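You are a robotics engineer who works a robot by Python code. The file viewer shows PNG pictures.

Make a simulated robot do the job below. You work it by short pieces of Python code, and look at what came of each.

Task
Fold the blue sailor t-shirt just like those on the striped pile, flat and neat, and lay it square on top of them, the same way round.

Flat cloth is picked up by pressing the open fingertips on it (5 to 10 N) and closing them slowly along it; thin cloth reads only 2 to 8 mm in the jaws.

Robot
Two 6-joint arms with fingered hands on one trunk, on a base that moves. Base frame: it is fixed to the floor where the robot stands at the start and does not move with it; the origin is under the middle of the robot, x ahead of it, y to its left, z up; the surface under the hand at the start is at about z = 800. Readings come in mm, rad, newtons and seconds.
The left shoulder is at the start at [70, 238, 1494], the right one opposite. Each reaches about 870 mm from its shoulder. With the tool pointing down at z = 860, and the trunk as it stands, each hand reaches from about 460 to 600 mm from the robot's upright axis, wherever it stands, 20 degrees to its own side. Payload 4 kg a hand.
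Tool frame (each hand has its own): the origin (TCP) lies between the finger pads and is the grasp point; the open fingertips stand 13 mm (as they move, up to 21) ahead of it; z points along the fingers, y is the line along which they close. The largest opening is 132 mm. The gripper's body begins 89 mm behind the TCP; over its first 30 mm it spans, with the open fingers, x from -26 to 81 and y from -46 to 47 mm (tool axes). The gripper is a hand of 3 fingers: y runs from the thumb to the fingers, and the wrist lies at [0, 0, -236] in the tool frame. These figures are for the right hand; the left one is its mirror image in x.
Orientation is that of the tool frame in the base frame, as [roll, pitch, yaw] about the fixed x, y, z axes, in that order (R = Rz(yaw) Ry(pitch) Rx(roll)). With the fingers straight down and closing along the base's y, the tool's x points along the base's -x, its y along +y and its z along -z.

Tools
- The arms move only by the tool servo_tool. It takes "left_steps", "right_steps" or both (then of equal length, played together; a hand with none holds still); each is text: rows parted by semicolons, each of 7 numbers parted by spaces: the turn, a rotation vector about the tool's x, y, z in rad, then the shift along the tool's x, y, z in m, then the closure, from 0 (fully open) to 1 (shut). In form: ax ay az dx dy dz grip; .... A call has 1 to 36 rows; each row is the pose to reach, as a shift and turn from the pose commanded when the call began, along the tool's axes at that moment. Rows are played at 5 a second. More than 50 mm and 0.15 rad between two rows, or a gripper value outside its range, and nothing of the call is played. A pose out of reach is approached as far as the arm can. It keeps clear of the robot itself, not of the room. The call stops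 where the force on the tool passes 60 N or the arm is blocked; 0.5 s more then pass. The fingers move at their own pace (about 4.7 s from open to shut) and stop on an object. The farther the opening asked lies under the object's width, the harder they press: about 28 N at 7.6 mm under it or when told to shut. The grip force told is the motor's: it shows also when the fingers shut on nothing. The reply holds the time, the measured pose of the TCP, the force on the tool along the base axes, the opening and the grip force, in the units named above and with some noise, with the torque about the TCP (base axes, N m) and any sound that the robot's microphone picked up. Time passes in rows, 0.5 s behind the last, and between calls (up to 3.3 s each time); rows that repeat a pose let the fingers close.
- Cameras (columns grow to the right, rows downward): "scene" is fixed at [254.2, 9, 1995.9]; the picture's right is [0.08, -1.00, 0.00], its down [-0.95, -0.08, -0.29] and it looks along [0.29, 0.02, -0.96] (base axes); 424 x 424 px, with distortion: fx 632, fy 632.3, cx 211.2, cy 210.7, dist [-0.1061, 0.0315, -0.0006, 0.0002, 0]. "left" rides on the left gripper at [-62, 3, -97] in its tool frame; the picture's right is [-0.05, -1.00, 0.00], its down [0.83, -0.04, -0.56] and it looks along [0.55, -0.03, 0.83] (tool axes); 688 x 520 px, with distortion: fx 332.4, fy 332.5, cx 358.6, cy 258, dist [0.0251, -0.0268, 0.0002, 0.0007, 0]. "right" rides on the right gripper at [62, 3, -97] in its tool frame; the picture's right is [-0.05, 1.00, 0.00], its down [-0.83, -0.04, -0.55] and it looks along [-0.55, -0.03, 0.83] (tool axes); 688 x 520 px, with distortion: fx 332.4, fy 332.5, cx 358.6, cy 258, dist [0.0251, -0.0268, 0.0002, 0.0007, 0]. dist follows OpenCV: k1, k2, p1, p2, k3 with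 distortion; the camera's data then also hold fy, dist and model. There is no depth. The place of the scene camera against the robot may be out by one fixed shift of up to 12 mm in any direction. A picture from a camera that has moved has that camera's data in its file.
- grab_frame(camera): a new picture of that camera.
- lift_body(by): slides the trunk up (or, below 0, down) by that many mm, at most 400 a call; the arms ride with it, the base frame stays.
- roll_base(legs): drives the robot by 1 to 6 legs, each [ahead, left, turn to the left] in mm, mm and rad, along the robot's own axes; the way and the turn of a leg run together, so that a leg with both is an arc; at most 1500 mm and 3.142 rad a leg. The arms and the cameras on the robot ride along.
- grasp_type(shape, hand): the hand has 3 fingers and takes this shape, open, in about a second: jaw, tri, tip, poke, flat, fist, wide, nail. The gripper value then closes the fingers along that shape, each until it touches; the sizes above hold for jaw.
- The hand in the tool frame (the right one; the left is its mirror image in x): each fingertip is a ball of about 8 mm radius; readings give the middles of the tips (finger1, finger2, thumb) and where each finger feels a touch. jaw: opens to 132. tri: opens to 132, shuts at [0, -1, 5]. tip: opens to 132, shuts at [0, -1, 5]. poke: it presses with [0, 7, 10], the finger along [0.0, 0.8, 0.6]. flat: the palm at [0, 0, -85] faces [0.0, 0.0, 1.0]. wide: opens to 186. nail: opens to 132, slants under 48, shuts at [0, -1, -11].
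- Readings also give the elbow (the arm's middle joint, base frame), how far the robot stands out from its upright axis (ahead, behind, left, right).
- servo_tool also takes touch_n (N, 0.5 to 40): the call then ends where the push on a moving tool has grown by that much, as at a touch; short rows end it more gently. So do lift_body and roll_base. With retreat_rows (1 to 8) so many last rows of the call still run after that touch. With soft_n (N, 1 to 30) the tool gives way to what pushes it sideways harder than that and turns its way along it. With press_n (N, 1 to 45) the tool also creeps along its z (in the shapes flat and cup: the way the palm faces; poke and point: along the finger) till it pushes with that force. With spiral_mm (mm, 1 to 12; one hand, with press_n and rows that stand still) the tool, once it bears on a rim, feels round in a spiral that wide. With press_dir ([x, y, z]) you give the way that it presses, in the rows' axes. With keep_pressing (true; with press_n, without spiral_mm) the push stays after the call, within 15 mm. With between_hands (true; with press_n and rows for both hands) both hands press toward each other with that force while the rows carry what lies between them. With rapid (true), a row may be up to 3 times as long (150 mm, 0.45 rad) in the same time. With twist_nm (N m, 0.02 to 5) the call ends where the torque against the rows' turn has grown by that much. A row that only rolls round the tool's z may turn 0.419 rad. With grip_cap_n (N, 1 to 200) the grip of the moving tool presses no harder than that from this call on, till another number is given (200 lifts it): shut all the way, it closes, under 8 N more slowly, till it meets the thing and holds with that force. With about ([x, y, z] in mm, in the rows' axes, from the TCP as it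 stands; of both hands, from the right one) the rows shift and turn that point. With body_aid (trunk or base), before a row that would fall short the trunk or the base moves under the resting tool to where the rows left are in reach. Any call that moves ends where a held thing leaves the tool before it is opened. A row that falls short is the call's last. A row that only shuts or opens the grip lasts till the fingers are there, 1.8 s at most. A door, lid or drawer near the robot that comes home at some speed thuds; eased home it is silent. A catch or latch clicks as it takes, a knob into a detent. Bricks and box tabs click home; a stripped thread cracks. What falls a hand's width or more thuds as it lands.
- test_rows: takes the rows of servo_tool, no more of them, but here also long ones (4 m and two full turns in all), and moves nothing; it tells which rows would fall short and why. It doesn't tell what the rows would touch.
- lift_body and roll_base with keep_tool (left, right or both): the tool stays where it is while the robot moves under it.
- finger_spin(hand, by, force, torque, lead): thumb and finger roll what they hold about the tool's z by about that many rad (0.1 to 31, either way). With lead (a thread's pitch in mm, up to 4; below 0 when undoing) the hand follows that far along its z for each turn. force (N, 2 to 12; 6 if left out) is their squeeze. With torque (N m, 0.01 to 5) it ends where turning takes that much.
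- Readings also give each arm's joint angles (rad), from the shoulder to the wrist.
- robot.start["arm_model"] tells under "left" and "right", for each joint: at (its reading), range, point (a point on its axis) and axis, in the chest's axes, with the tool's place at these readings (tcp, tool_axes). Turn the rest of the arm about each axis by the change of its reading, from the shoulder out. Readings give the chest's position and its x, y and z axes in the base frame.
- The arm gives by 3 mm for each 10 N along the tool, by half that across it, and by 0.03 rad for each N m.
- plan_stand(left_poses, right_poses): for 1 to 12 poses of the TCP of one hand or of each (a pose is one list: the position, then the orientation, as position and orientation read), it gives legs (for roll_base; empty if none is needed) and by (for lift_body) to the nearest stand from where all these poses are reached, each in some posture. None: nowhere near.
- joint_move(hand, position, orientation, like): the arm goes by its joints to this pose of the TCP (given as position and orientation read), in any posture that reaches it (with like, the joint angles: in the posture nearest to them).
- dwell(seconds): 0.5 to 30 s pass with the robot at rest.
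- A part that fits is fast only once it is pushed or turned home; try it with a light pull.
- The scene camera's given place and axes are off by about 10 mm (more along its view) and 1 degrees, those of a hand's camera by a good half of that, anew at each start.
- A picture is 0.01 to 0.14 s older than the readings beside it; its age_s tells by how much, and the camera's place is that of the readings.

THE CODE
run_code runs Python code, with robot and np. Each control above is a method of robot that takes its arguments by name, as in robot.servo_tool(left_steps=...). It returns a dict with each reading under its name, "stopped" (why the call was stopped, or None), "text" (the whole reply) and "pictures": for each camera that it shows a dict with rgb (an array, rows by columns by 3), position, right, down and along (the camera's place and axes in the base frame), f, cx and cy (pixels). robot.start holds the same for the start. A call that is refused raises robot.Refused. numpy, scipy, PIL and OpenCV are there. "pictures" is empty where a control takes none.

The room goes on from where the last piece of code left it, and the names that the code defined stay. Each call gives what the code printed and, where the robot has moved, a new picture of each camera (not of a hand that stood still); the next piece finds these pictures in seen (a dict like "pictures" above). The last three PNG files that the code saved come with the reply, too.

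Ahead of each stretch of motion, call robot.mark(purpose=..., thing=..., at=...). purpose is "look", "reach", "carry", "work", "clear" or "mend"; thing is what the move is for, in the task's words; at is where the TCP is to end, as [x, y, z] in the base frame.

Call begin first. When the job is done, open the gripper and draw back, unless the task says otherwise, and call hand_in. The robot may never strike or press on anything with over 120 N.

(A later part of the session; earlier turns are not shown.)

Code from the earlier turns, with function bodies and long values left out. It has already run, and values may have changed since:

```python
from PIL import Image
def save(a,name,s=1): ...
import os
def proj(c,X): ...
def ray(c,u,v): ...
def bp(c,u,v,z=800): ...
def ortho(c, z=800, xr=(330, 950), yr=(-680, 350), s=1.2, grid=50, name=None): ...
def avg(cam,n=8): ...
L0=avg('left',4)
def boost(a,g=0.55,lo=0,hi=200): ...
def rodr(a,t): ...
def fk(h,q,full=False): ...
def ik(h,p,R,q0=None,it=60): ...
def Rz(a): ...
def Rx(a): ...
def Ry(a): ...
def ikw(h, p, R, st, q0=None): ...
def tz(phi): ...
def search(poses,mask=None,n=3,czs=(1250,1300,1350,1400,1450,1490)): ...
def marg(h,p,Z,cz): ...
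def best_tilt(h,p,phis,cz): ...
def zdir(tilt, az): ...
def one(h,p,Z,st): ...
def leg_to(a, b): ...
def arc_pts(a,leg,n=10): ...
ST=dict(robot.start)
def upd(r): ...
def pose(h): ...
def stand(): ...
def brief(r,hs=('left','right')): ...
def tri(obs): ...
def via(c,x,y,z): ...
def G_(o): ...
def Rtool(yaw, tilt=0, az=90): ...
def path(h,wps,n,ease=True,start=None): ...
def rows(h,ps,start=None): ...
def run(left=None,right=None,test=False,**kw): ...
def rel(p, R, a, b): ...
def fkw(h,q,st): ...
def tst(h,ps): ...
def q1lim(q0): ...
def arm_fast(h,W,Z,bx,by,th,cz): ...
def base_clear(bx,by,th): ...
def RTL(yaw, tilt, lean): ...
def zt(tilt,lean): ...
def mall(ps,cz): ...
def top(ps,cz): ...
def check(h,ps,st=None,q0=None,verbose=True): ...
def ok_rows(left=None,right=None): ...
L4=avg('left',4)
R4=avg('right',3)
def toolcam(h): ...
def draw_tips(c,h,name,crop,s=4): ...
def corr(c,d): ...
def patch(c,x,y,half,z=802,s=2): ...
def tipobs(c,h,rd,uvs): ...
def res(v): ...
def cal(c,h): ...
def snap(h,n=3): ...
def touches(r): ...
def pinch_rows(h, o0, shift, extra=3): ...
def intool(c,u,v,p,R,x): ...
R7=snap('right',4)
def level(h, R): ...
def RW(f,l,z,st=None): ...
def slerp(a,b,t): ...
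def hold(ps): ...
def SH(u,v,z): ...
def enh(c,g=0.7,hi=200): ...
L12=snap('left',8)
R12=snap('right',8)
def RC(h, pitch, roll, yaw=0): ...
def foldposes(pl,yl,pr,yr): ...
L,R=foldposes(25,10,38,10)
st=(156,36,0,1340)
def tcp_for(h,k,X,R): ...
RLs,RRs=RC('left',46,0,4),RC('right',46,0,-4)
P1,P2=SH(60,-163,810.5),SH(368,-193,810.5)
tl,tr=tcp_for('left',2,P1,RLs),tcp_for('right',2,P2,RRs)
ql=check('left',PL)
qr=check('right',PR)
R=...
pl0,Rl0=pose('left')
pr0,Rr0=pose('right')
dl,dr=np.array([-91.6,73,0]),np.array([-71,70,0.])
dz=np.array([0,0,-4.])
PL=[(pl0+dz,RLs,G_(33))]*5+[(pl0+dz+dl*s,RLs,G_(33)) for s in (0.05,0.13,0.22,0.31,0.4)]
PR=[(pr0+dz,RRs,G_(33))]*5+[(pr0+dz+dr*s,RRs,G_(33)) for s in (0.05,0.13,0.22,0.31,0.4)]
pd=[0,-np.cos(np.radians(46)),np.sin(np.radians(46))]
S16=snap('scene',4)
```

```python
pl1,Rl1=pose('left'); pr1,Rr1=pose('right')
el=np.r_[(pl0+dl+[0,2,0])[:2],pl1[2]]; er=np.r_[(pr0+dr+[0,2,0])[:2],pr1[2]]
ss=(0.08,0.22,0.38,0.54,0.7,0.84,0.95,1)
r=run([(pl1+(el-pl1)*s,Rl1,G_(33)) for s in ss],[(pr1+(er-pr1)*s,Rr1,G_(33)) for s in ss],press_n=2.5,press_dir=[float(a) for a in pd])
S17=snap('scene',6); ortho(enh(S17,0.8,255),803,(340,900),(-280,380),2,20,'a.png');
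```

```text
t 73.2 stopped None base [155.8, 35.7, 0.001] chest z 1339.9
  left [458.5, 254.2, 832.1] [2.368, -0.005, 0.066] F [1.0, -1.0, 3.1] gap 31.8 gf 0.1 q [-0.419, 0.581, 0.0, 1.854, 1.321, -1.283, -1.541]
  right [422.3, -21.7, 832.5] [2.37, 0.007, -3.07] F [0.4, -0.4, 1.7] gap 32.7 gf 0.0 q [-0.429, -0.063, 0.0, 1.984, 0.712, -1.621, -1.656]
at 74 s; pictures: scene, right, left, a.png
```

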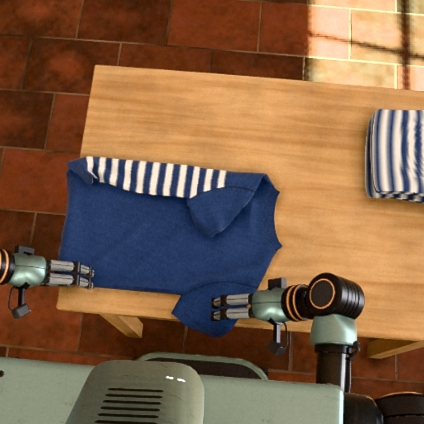

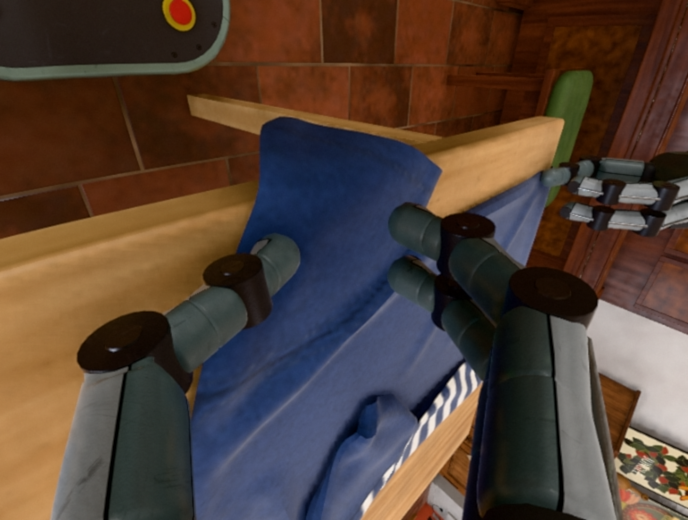

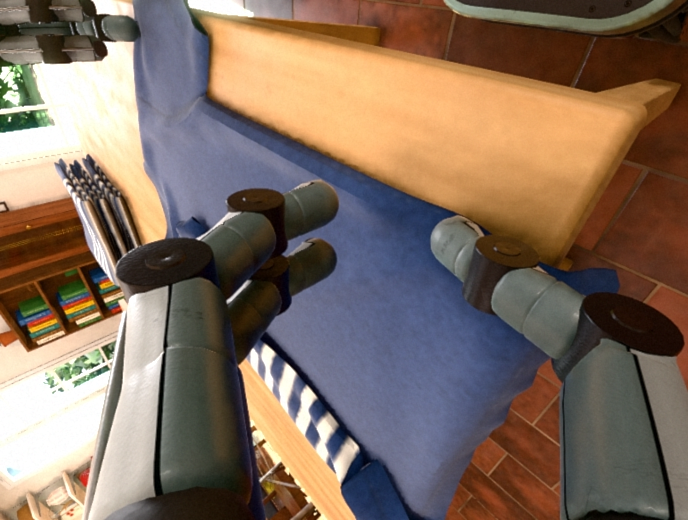

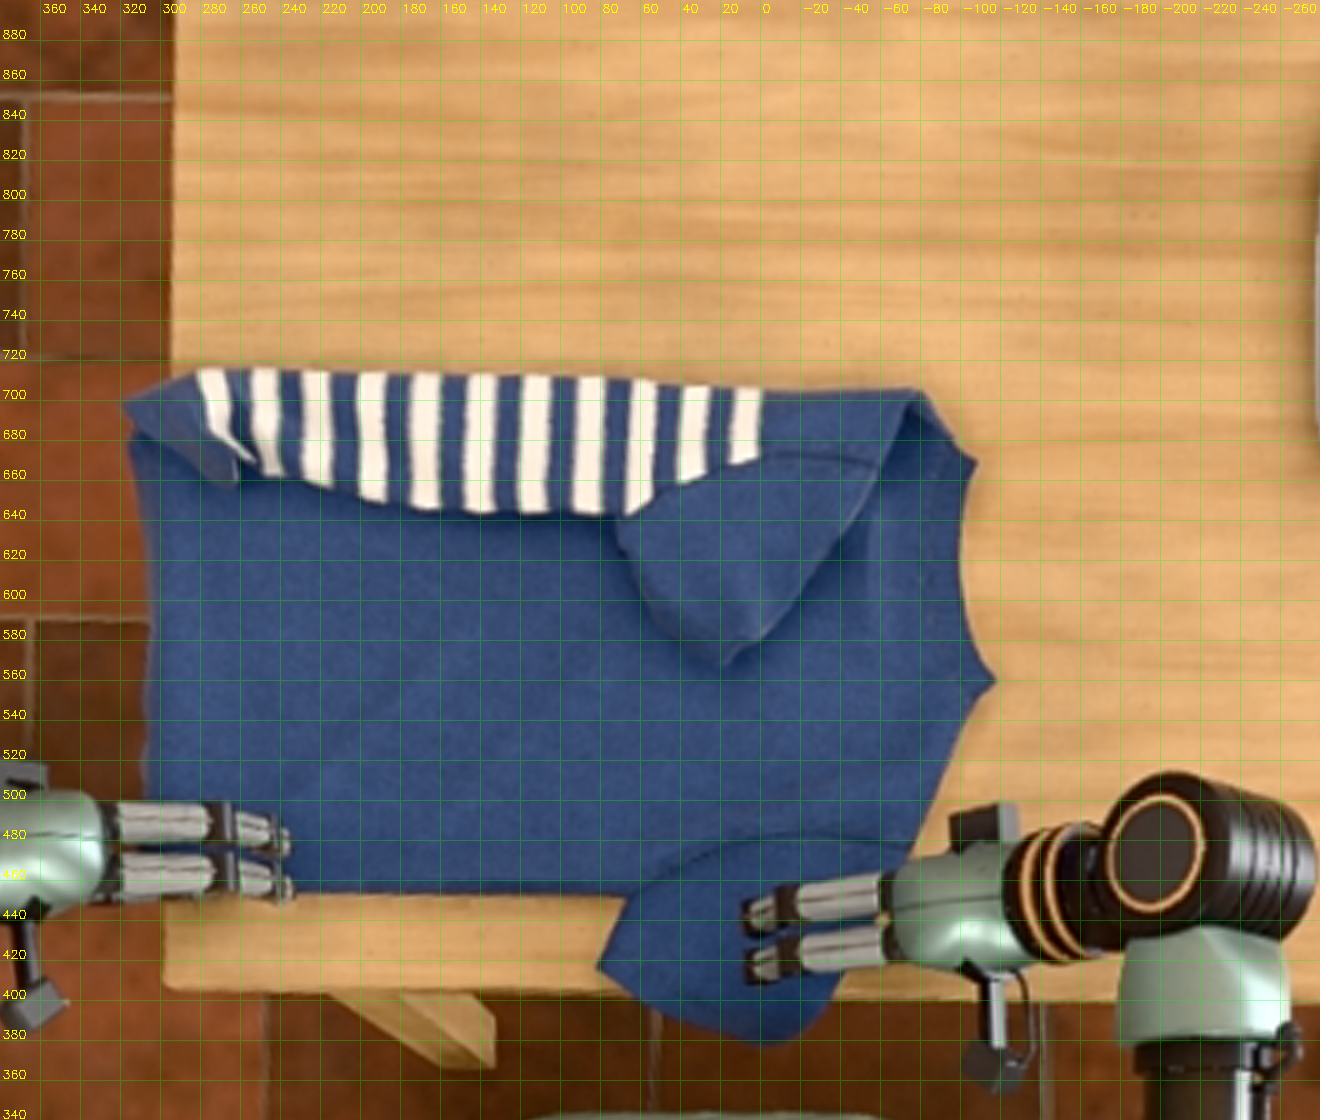

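```python
pl1,Rl1=pose('left'); pr1,Rr1=pose('right')
PL=path('left',[(0.2,pl1+[0,14,16],Rl1,G_(38)),(0.65,[460,350,842],RC('left',28,0,2),G_(48)),(1,[463,362,803],RC('left',14,0,0),G_(52))],12)
PR=path('right',[(0.2,pr1+[-5,-10,16],Rr1,G_(40)),(0.65,[380,-72,840],RC('right',33,0,8),G_(58)),(1,[384,-68,797],RC('right',22,0,12),G_(66))],12)
check('left',PL);check('right',PR)
# the right hand and wrist against the table's front edge
def lowest_over_table(h,p,R,o=40):
    sx=1 if h=='right' else -1; pts=[]
    for z,rad in((-180,50),(-210,58),(-236,62)):
        for a in np.linspace(0,2*np.pi,24): pts.append([rad*np.cos(a),rad*np.sin(a),z])
    for x in(-28,28):
        for y in(-47,47):
            for z in(-89,-138): pts.append([x,y,z])
    pts+= [[sx*81,y,z] for y in(-20,20) for z in(-85,-119)]
    k=o/2-17
    for x in(-11,11): pts+=[[x,-61-k*0.7,-48],[x,-45-k,-19]]
    for x in(-23,23): pts+=[[x,56+k*0.7,-48],[x,46+k,-19]]
    W=p+np.array(pts)@R.T; d=np.maximum.reduce([403-W[:,0],W[:,1]-297,W[:,2]-800]); i=d.argmin(); return round(float(d[i]),1),np.round(pts[i])
print([lowest_over_table('right',p,R,132*(1-g))[0] for p,R,g in PR],[lowest_over_table('left',p,R,132*(1-g))[0] for p,R,g in PL])
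```

```text
left err 0.3 body 0.71 margins [0.71 0.97 0.59 0.97 0.16 0.6 ] step 23 mm 0.069 rad dq 0.19 q end [ 0.1   0.56  0.62  1.74 -1.85 -2.4 ]
right err 0.3 body 0.06 margins [0.48 0.34 0.46 1.3  0.36 1.01] step 16 mm 0.068 rad dq 0.13 q end [-0.59  0.25  1.65  1.57 -1.19 -1.99]
[20.5, 26.2, 27.6, 23.6, 18.7, 13.1, 16.3, 18.9, 19.3, 14.9, 13.0, 12.4] [20.2, 26.3, 28.0, 32.7, 53.2, 74.5, 90.0, 95.2, 89.2, 79.5, 69.5, 70.1]
at 74 s; pictures: none, as the robot has not moved
```

```python
if ok_rows(PL,PR):
    robot.mark(purpose='reach',thing='blue sailor t-shirt, near hem corner and sleeve tip',at=[463,312,799])
    r=run(PL,PR)
    L18=snap('left',5); R18=snap('right',5); S18=snap('scene',8)
    save(boost(L18['flt'][100:420,180:560],0.6,0,255),'a.png',3); save(boost(R18['flt'][80:400,160:560],0.6,0,255),'b.png',3)
    ortho(enh(S18,0.7,255),795,(340,560),(-120,400),2.5,20,'c.png');
```

```text
t 76.5 stopped None base [155.8, 35.7, 0.001] chest z 1340.0
  left [463.4, 362.0, 801.5] [1.813, 0.0, 0.007] F [-0.4, -0.2, 0.0] gap 51.0 gf 0.0 q [0.086, 0.564, 0.0, 0.642, 1.758, -1.834, -2.393]
  right [384.0, -67.5, 795.8] [1.953, 0.0, 2.937] F [0.2, 0.2, -0.7] gap 65.4 gf 0.1 q [-0.583, 0.253, 0.0, 1.642, 1.573, -1.197, -1.997]
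at 77 s; pictures: scene, right, left, a.png, b.png, c.png
```

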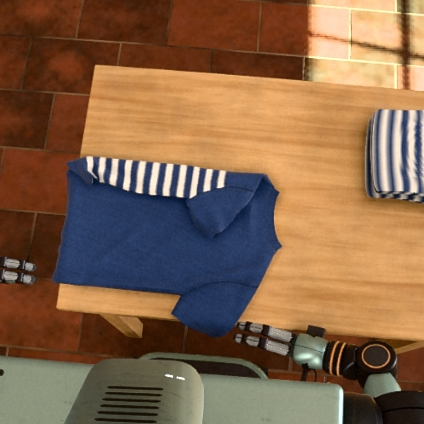

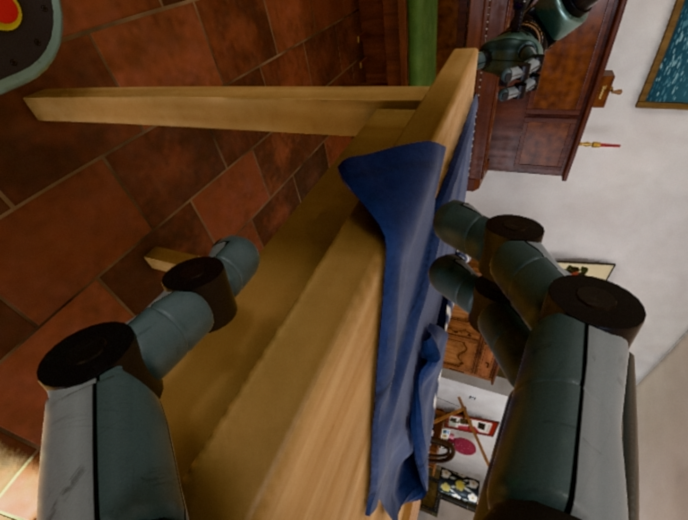

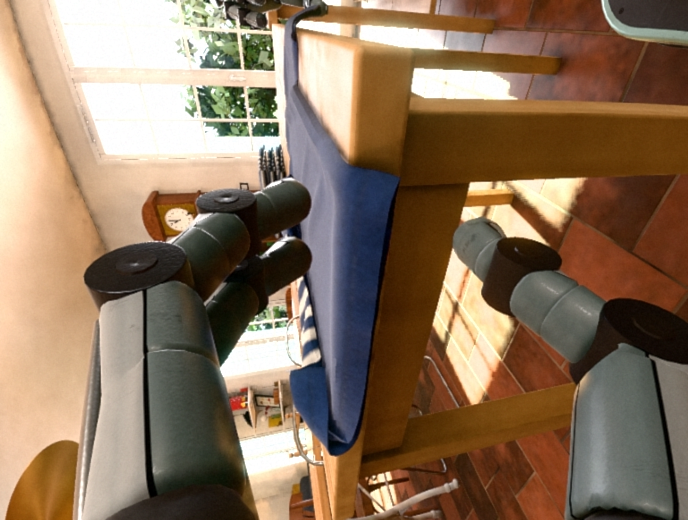

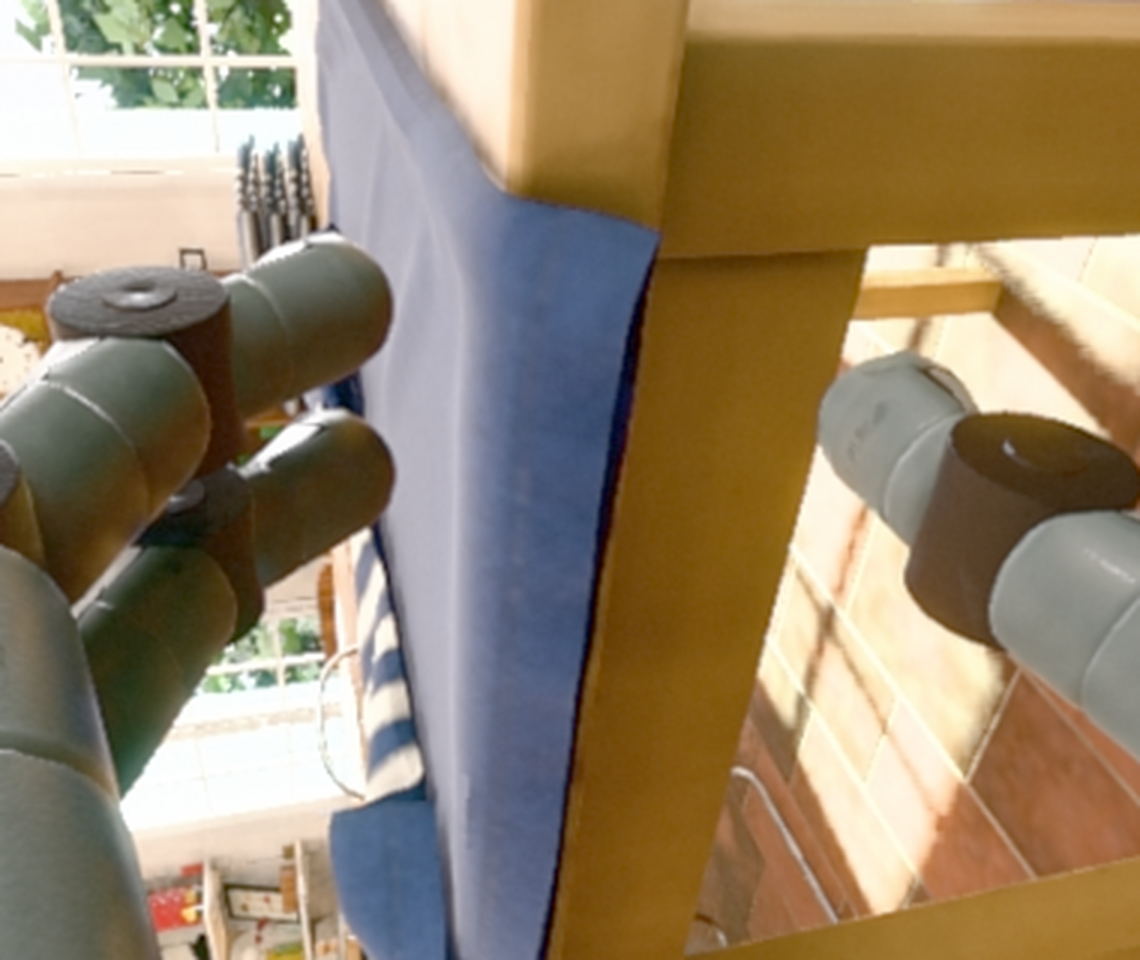

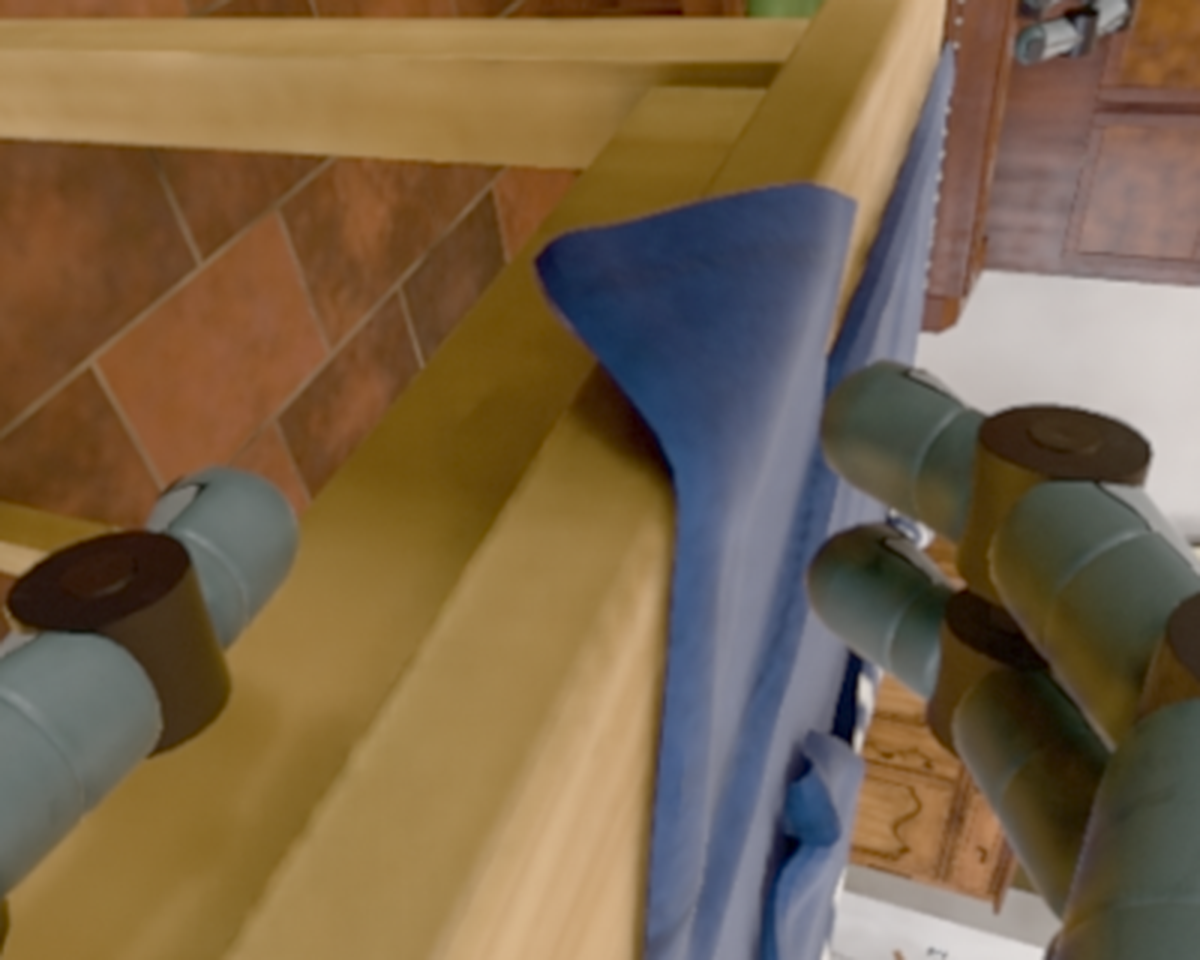

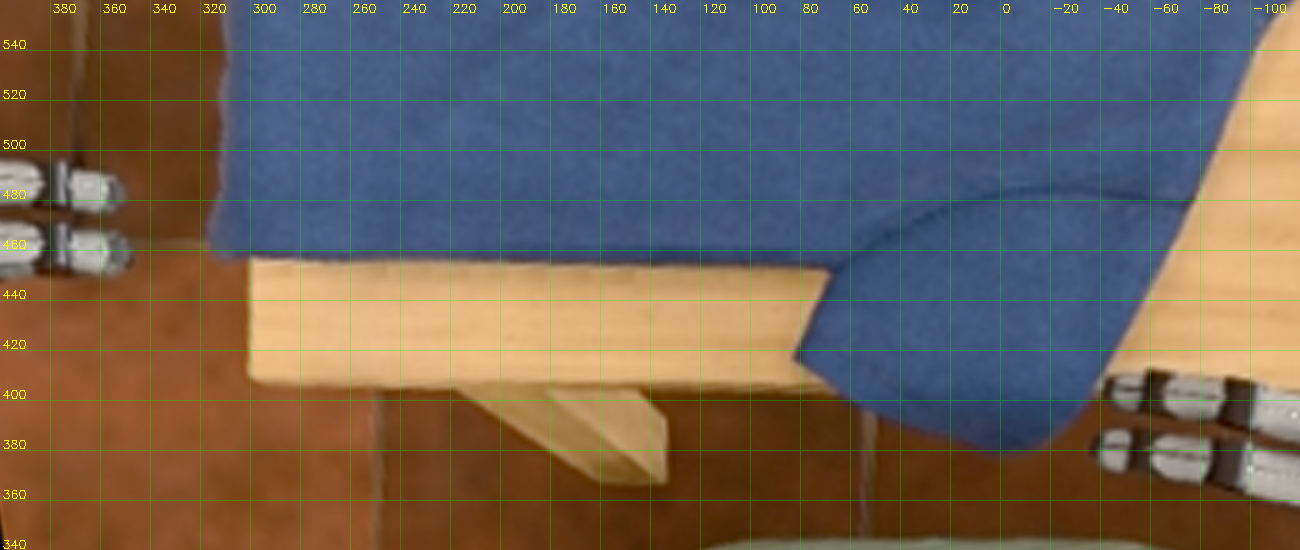

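```python
def za(x,y): return (180+x/3-.33,100+y/3-.33)
def zb(x,y): return (160+x/3-.33,80+y/3-.33)
print('hem corner',tri([(L18,*za(658,236)),via(S18,458,317,795)]))
print('table corner top',tri([(L18,362,41),via(S18,408,300.5,795)]),'bottom',tri([(L18,412,50),(R18,436,50)]))
print('sleeve tip',tri([(R18,*zb(535,262)),via(S18,377,-3,795)]))
print('cuff corner',tri([(R18,*zb(855,203)),via(S18,417,83,795)]))
def onplane(c,u,v,ax,val):
    d=ray(c,u,v); o=c['position']; return (o+d*(val-o[ax])/d[ax]).round(1)
for uv in ((520,20),(510,185)): print('left edge top',onplane(L18,*za(*uv),2,800))
for uv in ((685,20),(660,230)): print('left edge bottom',onplane(L18,*za(*uv),1,297))
for uv in ((620,400),(580,700),(555,940)): print('hem edge',[onplane(L18,*za(*uv),2,z) for z in (778,782,786)])
for uv in ((670,500),(440,940),(830,170)): print('front edge top',onplane(R18,*zb(*uv),2,800))
for uv in ((590,365),(230,950)): print('front edge bottom',onplane(R18,*zb(*uv),0,404))
```

```text
hem corner (array([458.993, 320.646, 779.08 ]), [array([-0.9,  3.8]), array([0.2, 0.9])])
table corner top (array([407.134, 300.587, 794.593]), [array([-0.4,  2.6]), array([-0.1,  0.5])]) bottom (array([405.946, 275.637, 760.327]), [array([ 4.2, -7.5]), array([1.1, 3.4])])
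sleeve tip (array([381.715,  -4.237, 767.217]), [array([-0.1, -4.6]), array([ 0.7, -1. ])])
cuff corner (array([415.236,  82.373, 806.256]), [array([-0. ,  0.5]), array([-0.1,  0.1])])
left edge top [428.7 312.5 800. ]
left edge top [452.  310.9 800. ]
left edge bottom [431.  297.  769.2]
left edge bottom [465.5 297.  768.7]
hem edge [array([491.5, 311.1, 778. ]), array([485.4, 321.1, 782. ]), array([479.4, 331.1, 786. ])]
hem edge [array([570.8, 308.7, 778. ]), array([559.3, 318.9, 782. ]), array([547.9, 329. , 786. ])]
hem edge [array([662.3, 310.9, 778. ]), array([644.6, 320.9, 782. ]), array([626.9, 330.9, 786. ])]
front edge top [404.7 -35.5 800. ]
front edge top [ 398.8 -110.6  800. ]
front edge top [407.4  82.9 800. ]
front edge bottom [404.   -5.2 774.7]
front edge bottom [ 404.  -117.3  775.6]
at 77 s; pictures: none, as the robot has not moved
```

```python
def thumb_t(o): return np.array([0,-(o/2+9.5),4.])
def by_thumb(X,R,o): return np.array(X,float)-R@thumb_t(o)
RLc,RRc=RC('left',14,0,0),RC('right',22,0,12)
tl=by_thumb([471,311,760],RLc,51); tr=by_thumb([392,-9,748],RRc,65); print(tl,tr)
PL=path('left',[(0.4,tl+[-2,35,0],RLc,G_(51)),(1,tl,RLc,G_(51))],6); PR=path('right',[(0.4,tr+[-5,-38,0],RRc,G_(65)),(1,tr,RRc,G_(65))],6)
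print([lowest_over_table('right',p,R,132*(1-g)) for p,R,g in PR[-2:]],[lowest_over_table('left',p,R,132*(1-g)) for p,R,g in PL[-2:]])
check('left',PL);check('right',PR)
if ok_rows(PL,PR):
    r=run(PL,PR)
    for h in('left','right'): p,R=pose(h); print(h,[(p+R@np.array(t)).round(1) for t in ST[h+'_fingertips']])
```

```text
[471.    306.414 794.928] [394.5     2.762 788.44 ]
[(2.7, array([-28, -47, -89])), (1.9, array([-28, -47, -89]))] [(48.8, array([-11., -54., -19.])), (40.8, array([-11., -54., -19.]))]
left err 0.2 body 0.63 margins [1.17 0.89 0.57 1.11 0.17 0.59] step 11 mm 0.003 rad dq 0.06 q end [ 0.01  0.49  0.82  1.75 -1.74 -2.29]
right err 0.3 body 0.15 margins [0.58 0.43 0.88 1.33 0.79 1.01] step 15 mm 0.002 rad dq 0.05 q end [-0.55  0.03  1.63  1.34 -1.22 -1.97]
t 78.2 stopped None base [155.8, 35.7, 0.001] chest z 1339.9
  left [470.0, 306.6, 795.2] [1.824, 0.002, -0.004] F [0.0, -0.3, 0.0] gap 51.0 gf 0.1 q [-0.005, 0.494, 0.0, 0.86, 1.752, -1.728, -2.272]
  right [395.1, 2.8, 788.9] [1.956, -0.003, 2.93] F [-0.2, 0.3, -0.4] gap 65.7 gf 0.0 q [-0.545, 0.035, 0.0, 1.634, 1.344, -1.216, -1.96]
left [array([458. , 293.4, 827.3]), array([481.9, 292.8, 827.2]), array([470.6, 311.8, 760.7])]
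right [array([387.4,  25. , 825.4]), array([411.3,  20.4, 825. ]), array([392.4,  -8.7, 748.1])]
at 78 s; pictures: scene, right, left
```

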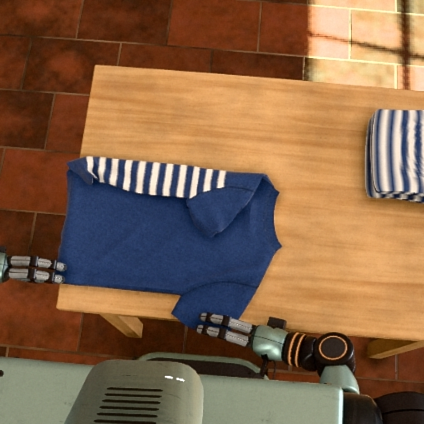

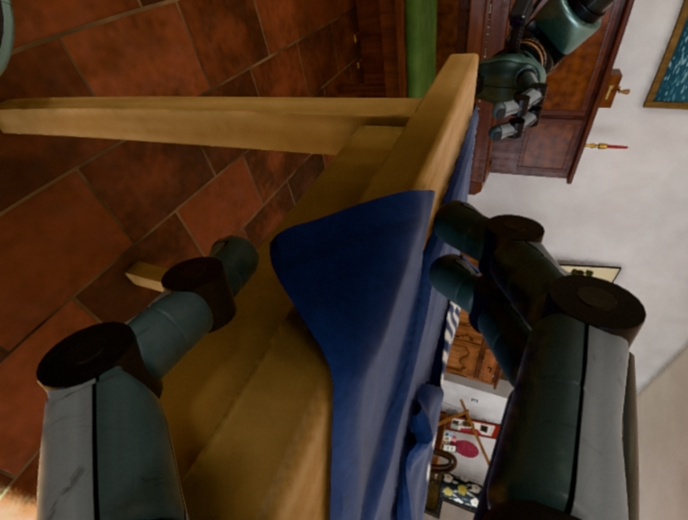

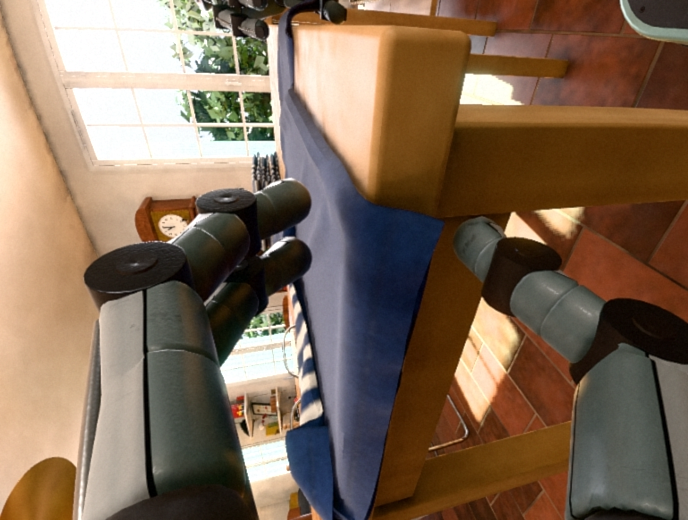

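```python
n=12; PL=[];PR=[]
for k in range(1,n+1):
    s=k/n; ol=51*(1-s); orr=65*(1-s); late=max(0,(s-0.55)/0.45)
    PL.append((by_thumb([471,311+1*late,760+38*s],RLc,ol),RLc,G_(ol)))
    PR.append((by_thumb([392-6*late,-9,748+51*s],RRc,orr),RRc,G_(orr)))
PL+=[PL[-1]]*2; PR+=[PR[-1]]*2
r=run(PL,PR,grip_cap_n=12); print(r['left_fingertips'],r['right_fingertips'])
L19=snap('left',4); R19=snap('right',4)
save(boost(L19['flt'][100:420,180:560],0.6,0,255),'a.png',3); save(boost(R19['flt'][80:400,160:560],0.6,0,255),'b.png',3)
```

```text
t 82.3 stopped None base [155.8, 35.7, 0.001] chest z 1339.9
  left [470.8, 313.6, 808.0] [1.815, 0.002, -0.003] F [0.0, -0.5, 0.3] gap 0.0 gf 11.9 q [-0.024, 0.518, 0.0, 0.904, 1.791, -1.737, -2.243]
  right [386.4, -9.2, 808.2] [1.956, -0.003, 2.93] F [-0.5, 0.5, 0.1] gap 0.0 gf 12.0 q [-0.599, 0.079, 0.0, 1.726, 1.372, -1.216, -1.918]
[[-12.2, 4.6, 6.3], [12.2, 4.0, 6.8], [-0.4, -7.8, 5.0]] [[11.8, 4.9, 6.6], [-11.9, 4.3, 6.2], [-0.1, -6.8, 5.2]]
at 83 s; pictures: scene, right, left, a.png, b.png
```

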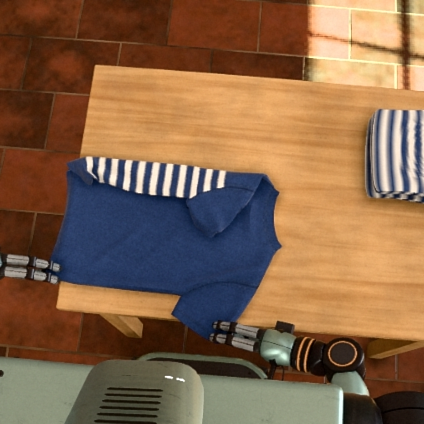

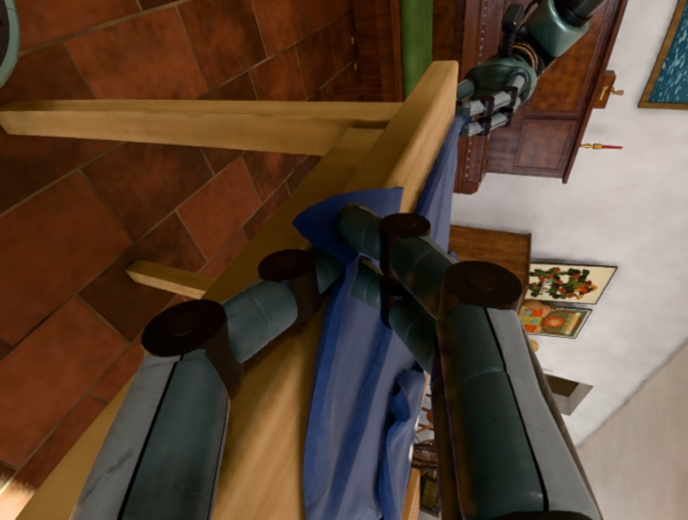

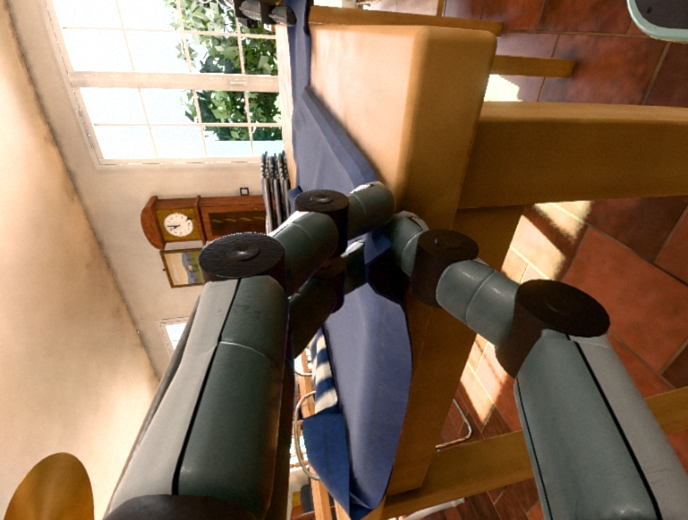

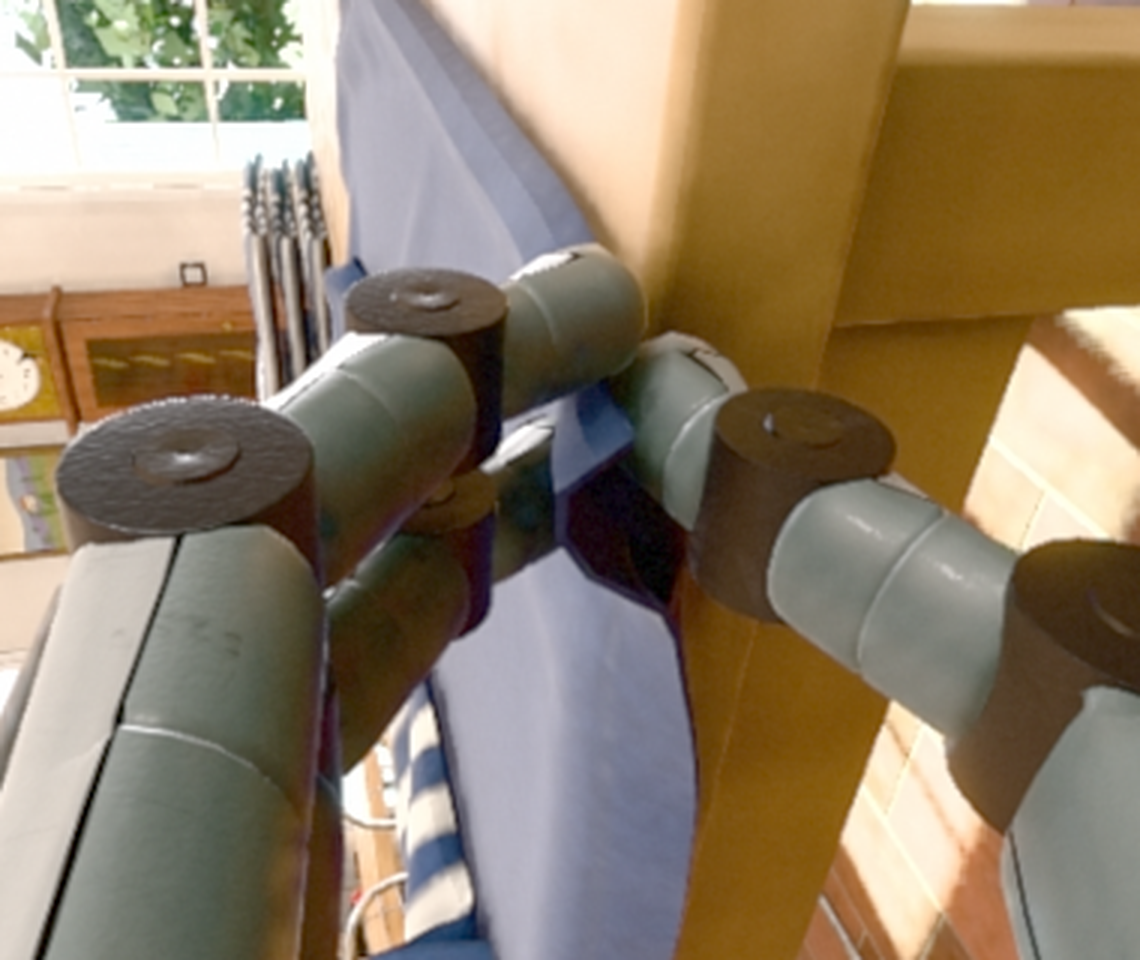

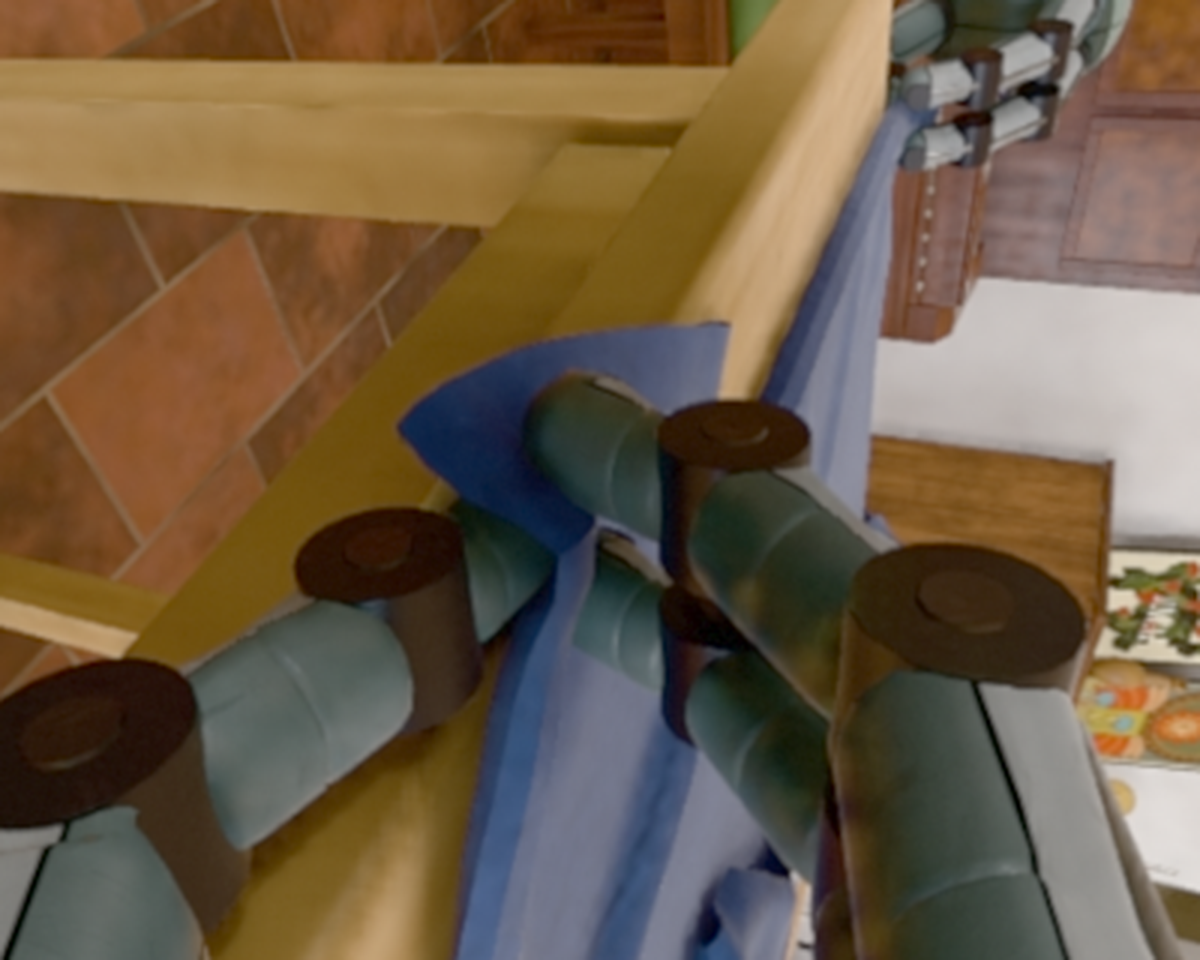

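```python
pl1,_=pose('left'); pr1,_=pose('right'); n=27; PL=[];PR=[]
for k in range(1,n+1):
    u=k/n; s=0.7*u+0.3*(3*u*u-2*u**3); a=np.pi*s; c=(1-np.cos(a))/2*0.6+0.4*s; hh=np.sin(a)**1.15 if k<n else 0
    PL.append((pl1+(np.array([581,311.5,826])-pl1)*c+[0,0,37*hh],RC('left',14+6*s,172*s,0),1.))
    PR.append((pr1+(np.array([652,-13,843])-pr1)*c+[0,0,100*hh],RC('right',22+16*min(1,1.6*s),172*s,12*(1-s)),1.))
check('left',PL);check('right',PR)
print([lowest_over_table('right',p,R,0)[0] for p,R,g in PR]);print([lowest_over_table('left',p,R,0)[0] for p,R,g in PL])
print(np.round([np.hypot(p[0]-533,p[2]-803) for p,R,g in PL]),np.round([np.hypot(p[0]-527,p[2]-803) for p,R,g in PR]))
if ok_rows(PL,PR):
    robot.mark(purpose='work',thing='blue sailor t-shirt, fold the near side in',at=[652,-13,843])
    r=run(PL,PR)
    S20=snap('scene',6); ortho(enh(S20,0.8,255),806,(400,800),(-200,380),2.3,20,'a.png');
```

```text
left err 0.2 body 0.61 margins [1.1  0.86 0.64 1.04 0.27 0.84] step 7 mm 0.128 rad dq 0.14 q end [ 0.31  0.46  0.68  1.57 -1.74  0.83]
right err 0.3 body 0.12 margins [0.55 0.38 0.46 1.52 0.34 1.2 ] step 16 mm 0.124 rad dq 0.17 q end [ 0.27 -0.01  1.23  0.9  -1.53  1.38]
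[10.3, 9.1, 12.8, 18.0, 31.1, 45.0, 59.5, 72.9, 85.1, 96.6, 106.9, 115.8, 119.4, 118.7, 116.4, 112.4, 106.7, 99.5, 91.4, 82.6, 73.5, 64.4, 55.6, 47.4, 40.1, 33.9, 29.5]
[41.3, 41.3, 41.0, 40.5, 39.9, 39.2, 38.4, 37.5, 40.1, 40.7, 39.9, 39.9, 40.8, 40.4, 41.4, 42.3, 43.1, 43.7, 44.2, 44.5, 42.9, 36.1, 37.3, 38.4, 39.4, 40.3, 41.1]
[61. 60. 59. 57. 56. 55. 54. 53. 52. 52. 51. 51. 51. 52. 52. 52. 52. 52. 52. 52. 52. 52. 52. 53. 53. 53. 53.] [138. 135. 132. 128. 125. 123. 121. 120. 119. 119. 120. 121. 122. 123. 124. 125. 125. 125. 125. 126. 126. 126. 127. 128. 129. 130. 131.]
t 88.7 stopped None base [155.8, 35.7, 0.001] chest z 1339.9
  left [581.8, 312.3, 825.8] [-1.918, 0.129, 3.098] F [-0.6, -0.1, 0.0] gap 0.0 gf 11.7 q [0.302, 0.463, 0.0, 0.703, 1.581, -1.735, 0.843]
  right [652.4, -13.0, 843.6] [-2.245, -0.11, 0.089] F [-0.3, 0.3, -0.7] gap 0.0 gf 11.8 q [0.269, -0.002, 0.0, 1.246, 0.902, -1.534, 1.384]
at 89 s; pictures: scene, right, left, a.png
```

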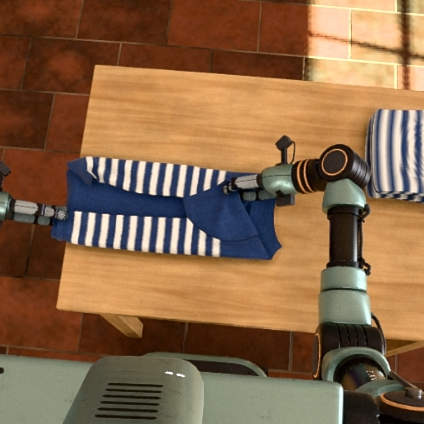

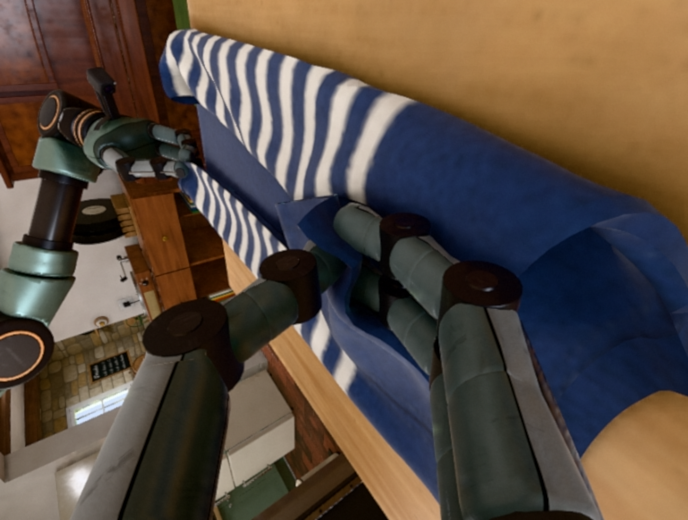

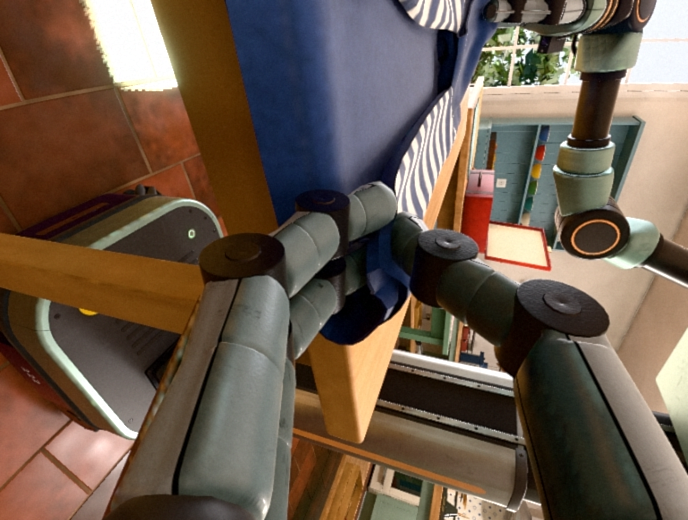

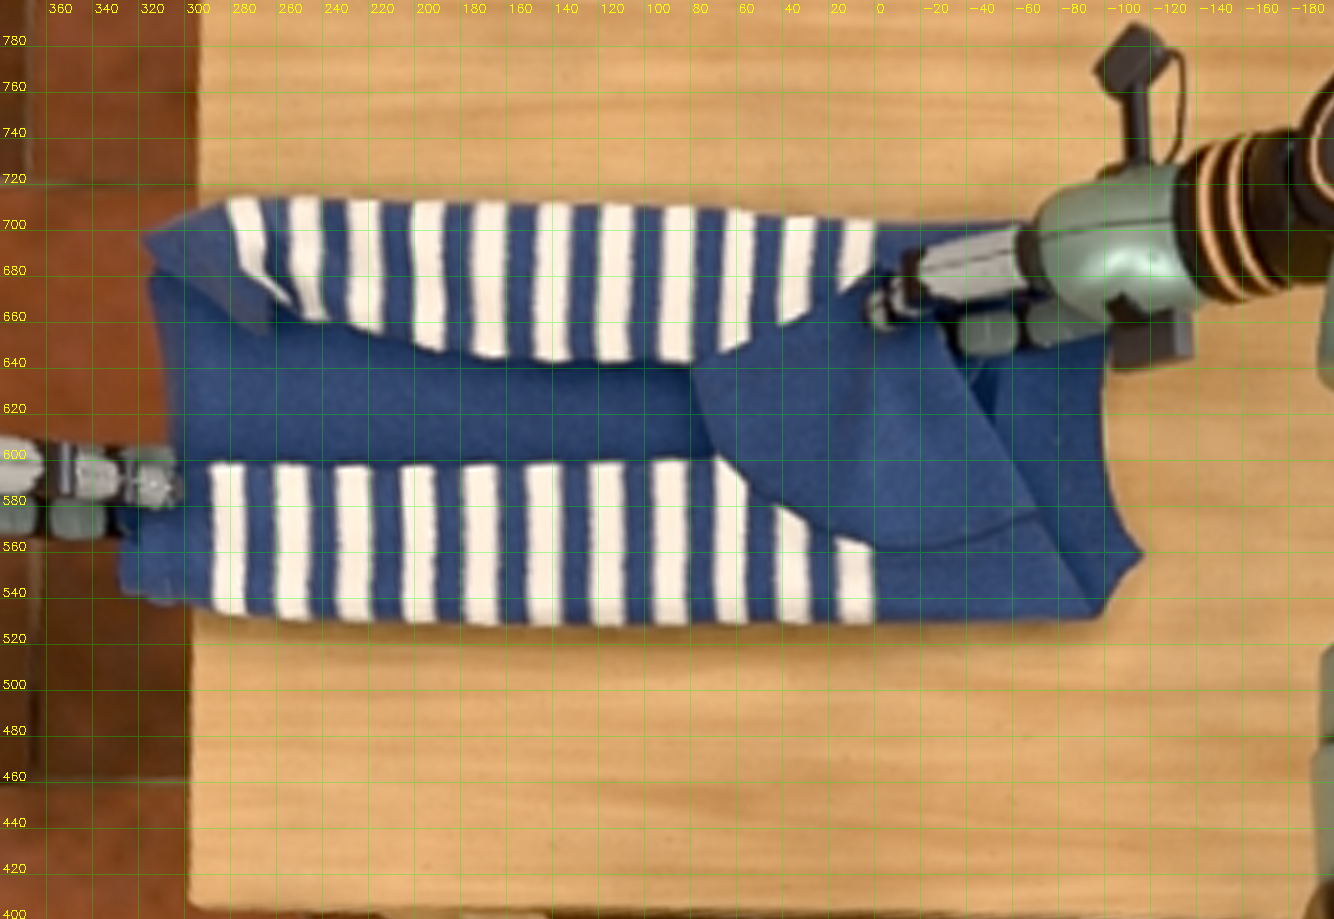

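```python
def floor(c,name=None): return ortho(c,0,(-1200,1700),(-1900,1900),0.17,500,name)
cs=[cal(L0,'left'),L12,R7,cal(R4,'right'),R12,cal(L4,'left')]
ims=[floor(c) for c in cs]
Image.fromarray(np.vstack([np.hstack(ims[0:2]),np.hstack(ims[2:4])])).save('a.png')
Image.fromarray(np.hstack(ims[4:6])).save('b.png')
print(sorted(os.listdir('pics'))[-70:])
```

```text
['321_right.json', '321_right.png', '322_scene.json', '322_scene.png', '323_scene.json', '323_scene.png', '324_scene.json', '324_scene.png', '325_scene.json', '325_scene.png', '326_scene.json', '326_scene.png', '327_scene.json', '327_scene.png', '328_scene.json', '328_scene.png', '329_scene.json', '329_scene.png', '330_left.json', '330_left.png', '330_right.json', '330_right.png', '330_scene.json', '330_scene.png', '333_left.json', '333_left.png', '333_right.json', '333_right.png', '333_scene.json', '333_scene.png', '335_left.json', '335_left.png', '336_left.json', '336_left.png', '337_left.json', '337_left.png', '338_left.json', '338_left.png', '339_right.json', '339_right.png', '340_right.json', '340_right.png', '341_right.json', '341_right.png', '342_right.json', '342_right.png', '343_left.json', '343_left.png', '343_right.json', '343_right.png', '343_scene.json', '343_scene.png', '346_scene.json', '346_scene.png', '347_scene.json', '347_scene.png', '348_scene.json', '348_scene.png', '349_scene.json', '349_scene.png', '350_scene.json', '350_scene.png', '351_scene.json', '351_scene.png', '352_left.json', '352_left.png', '352_right.json', '352_right.png', '352_scene.json', '352_scene.png']
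at 89 s; pictures: a.png, b.png
```

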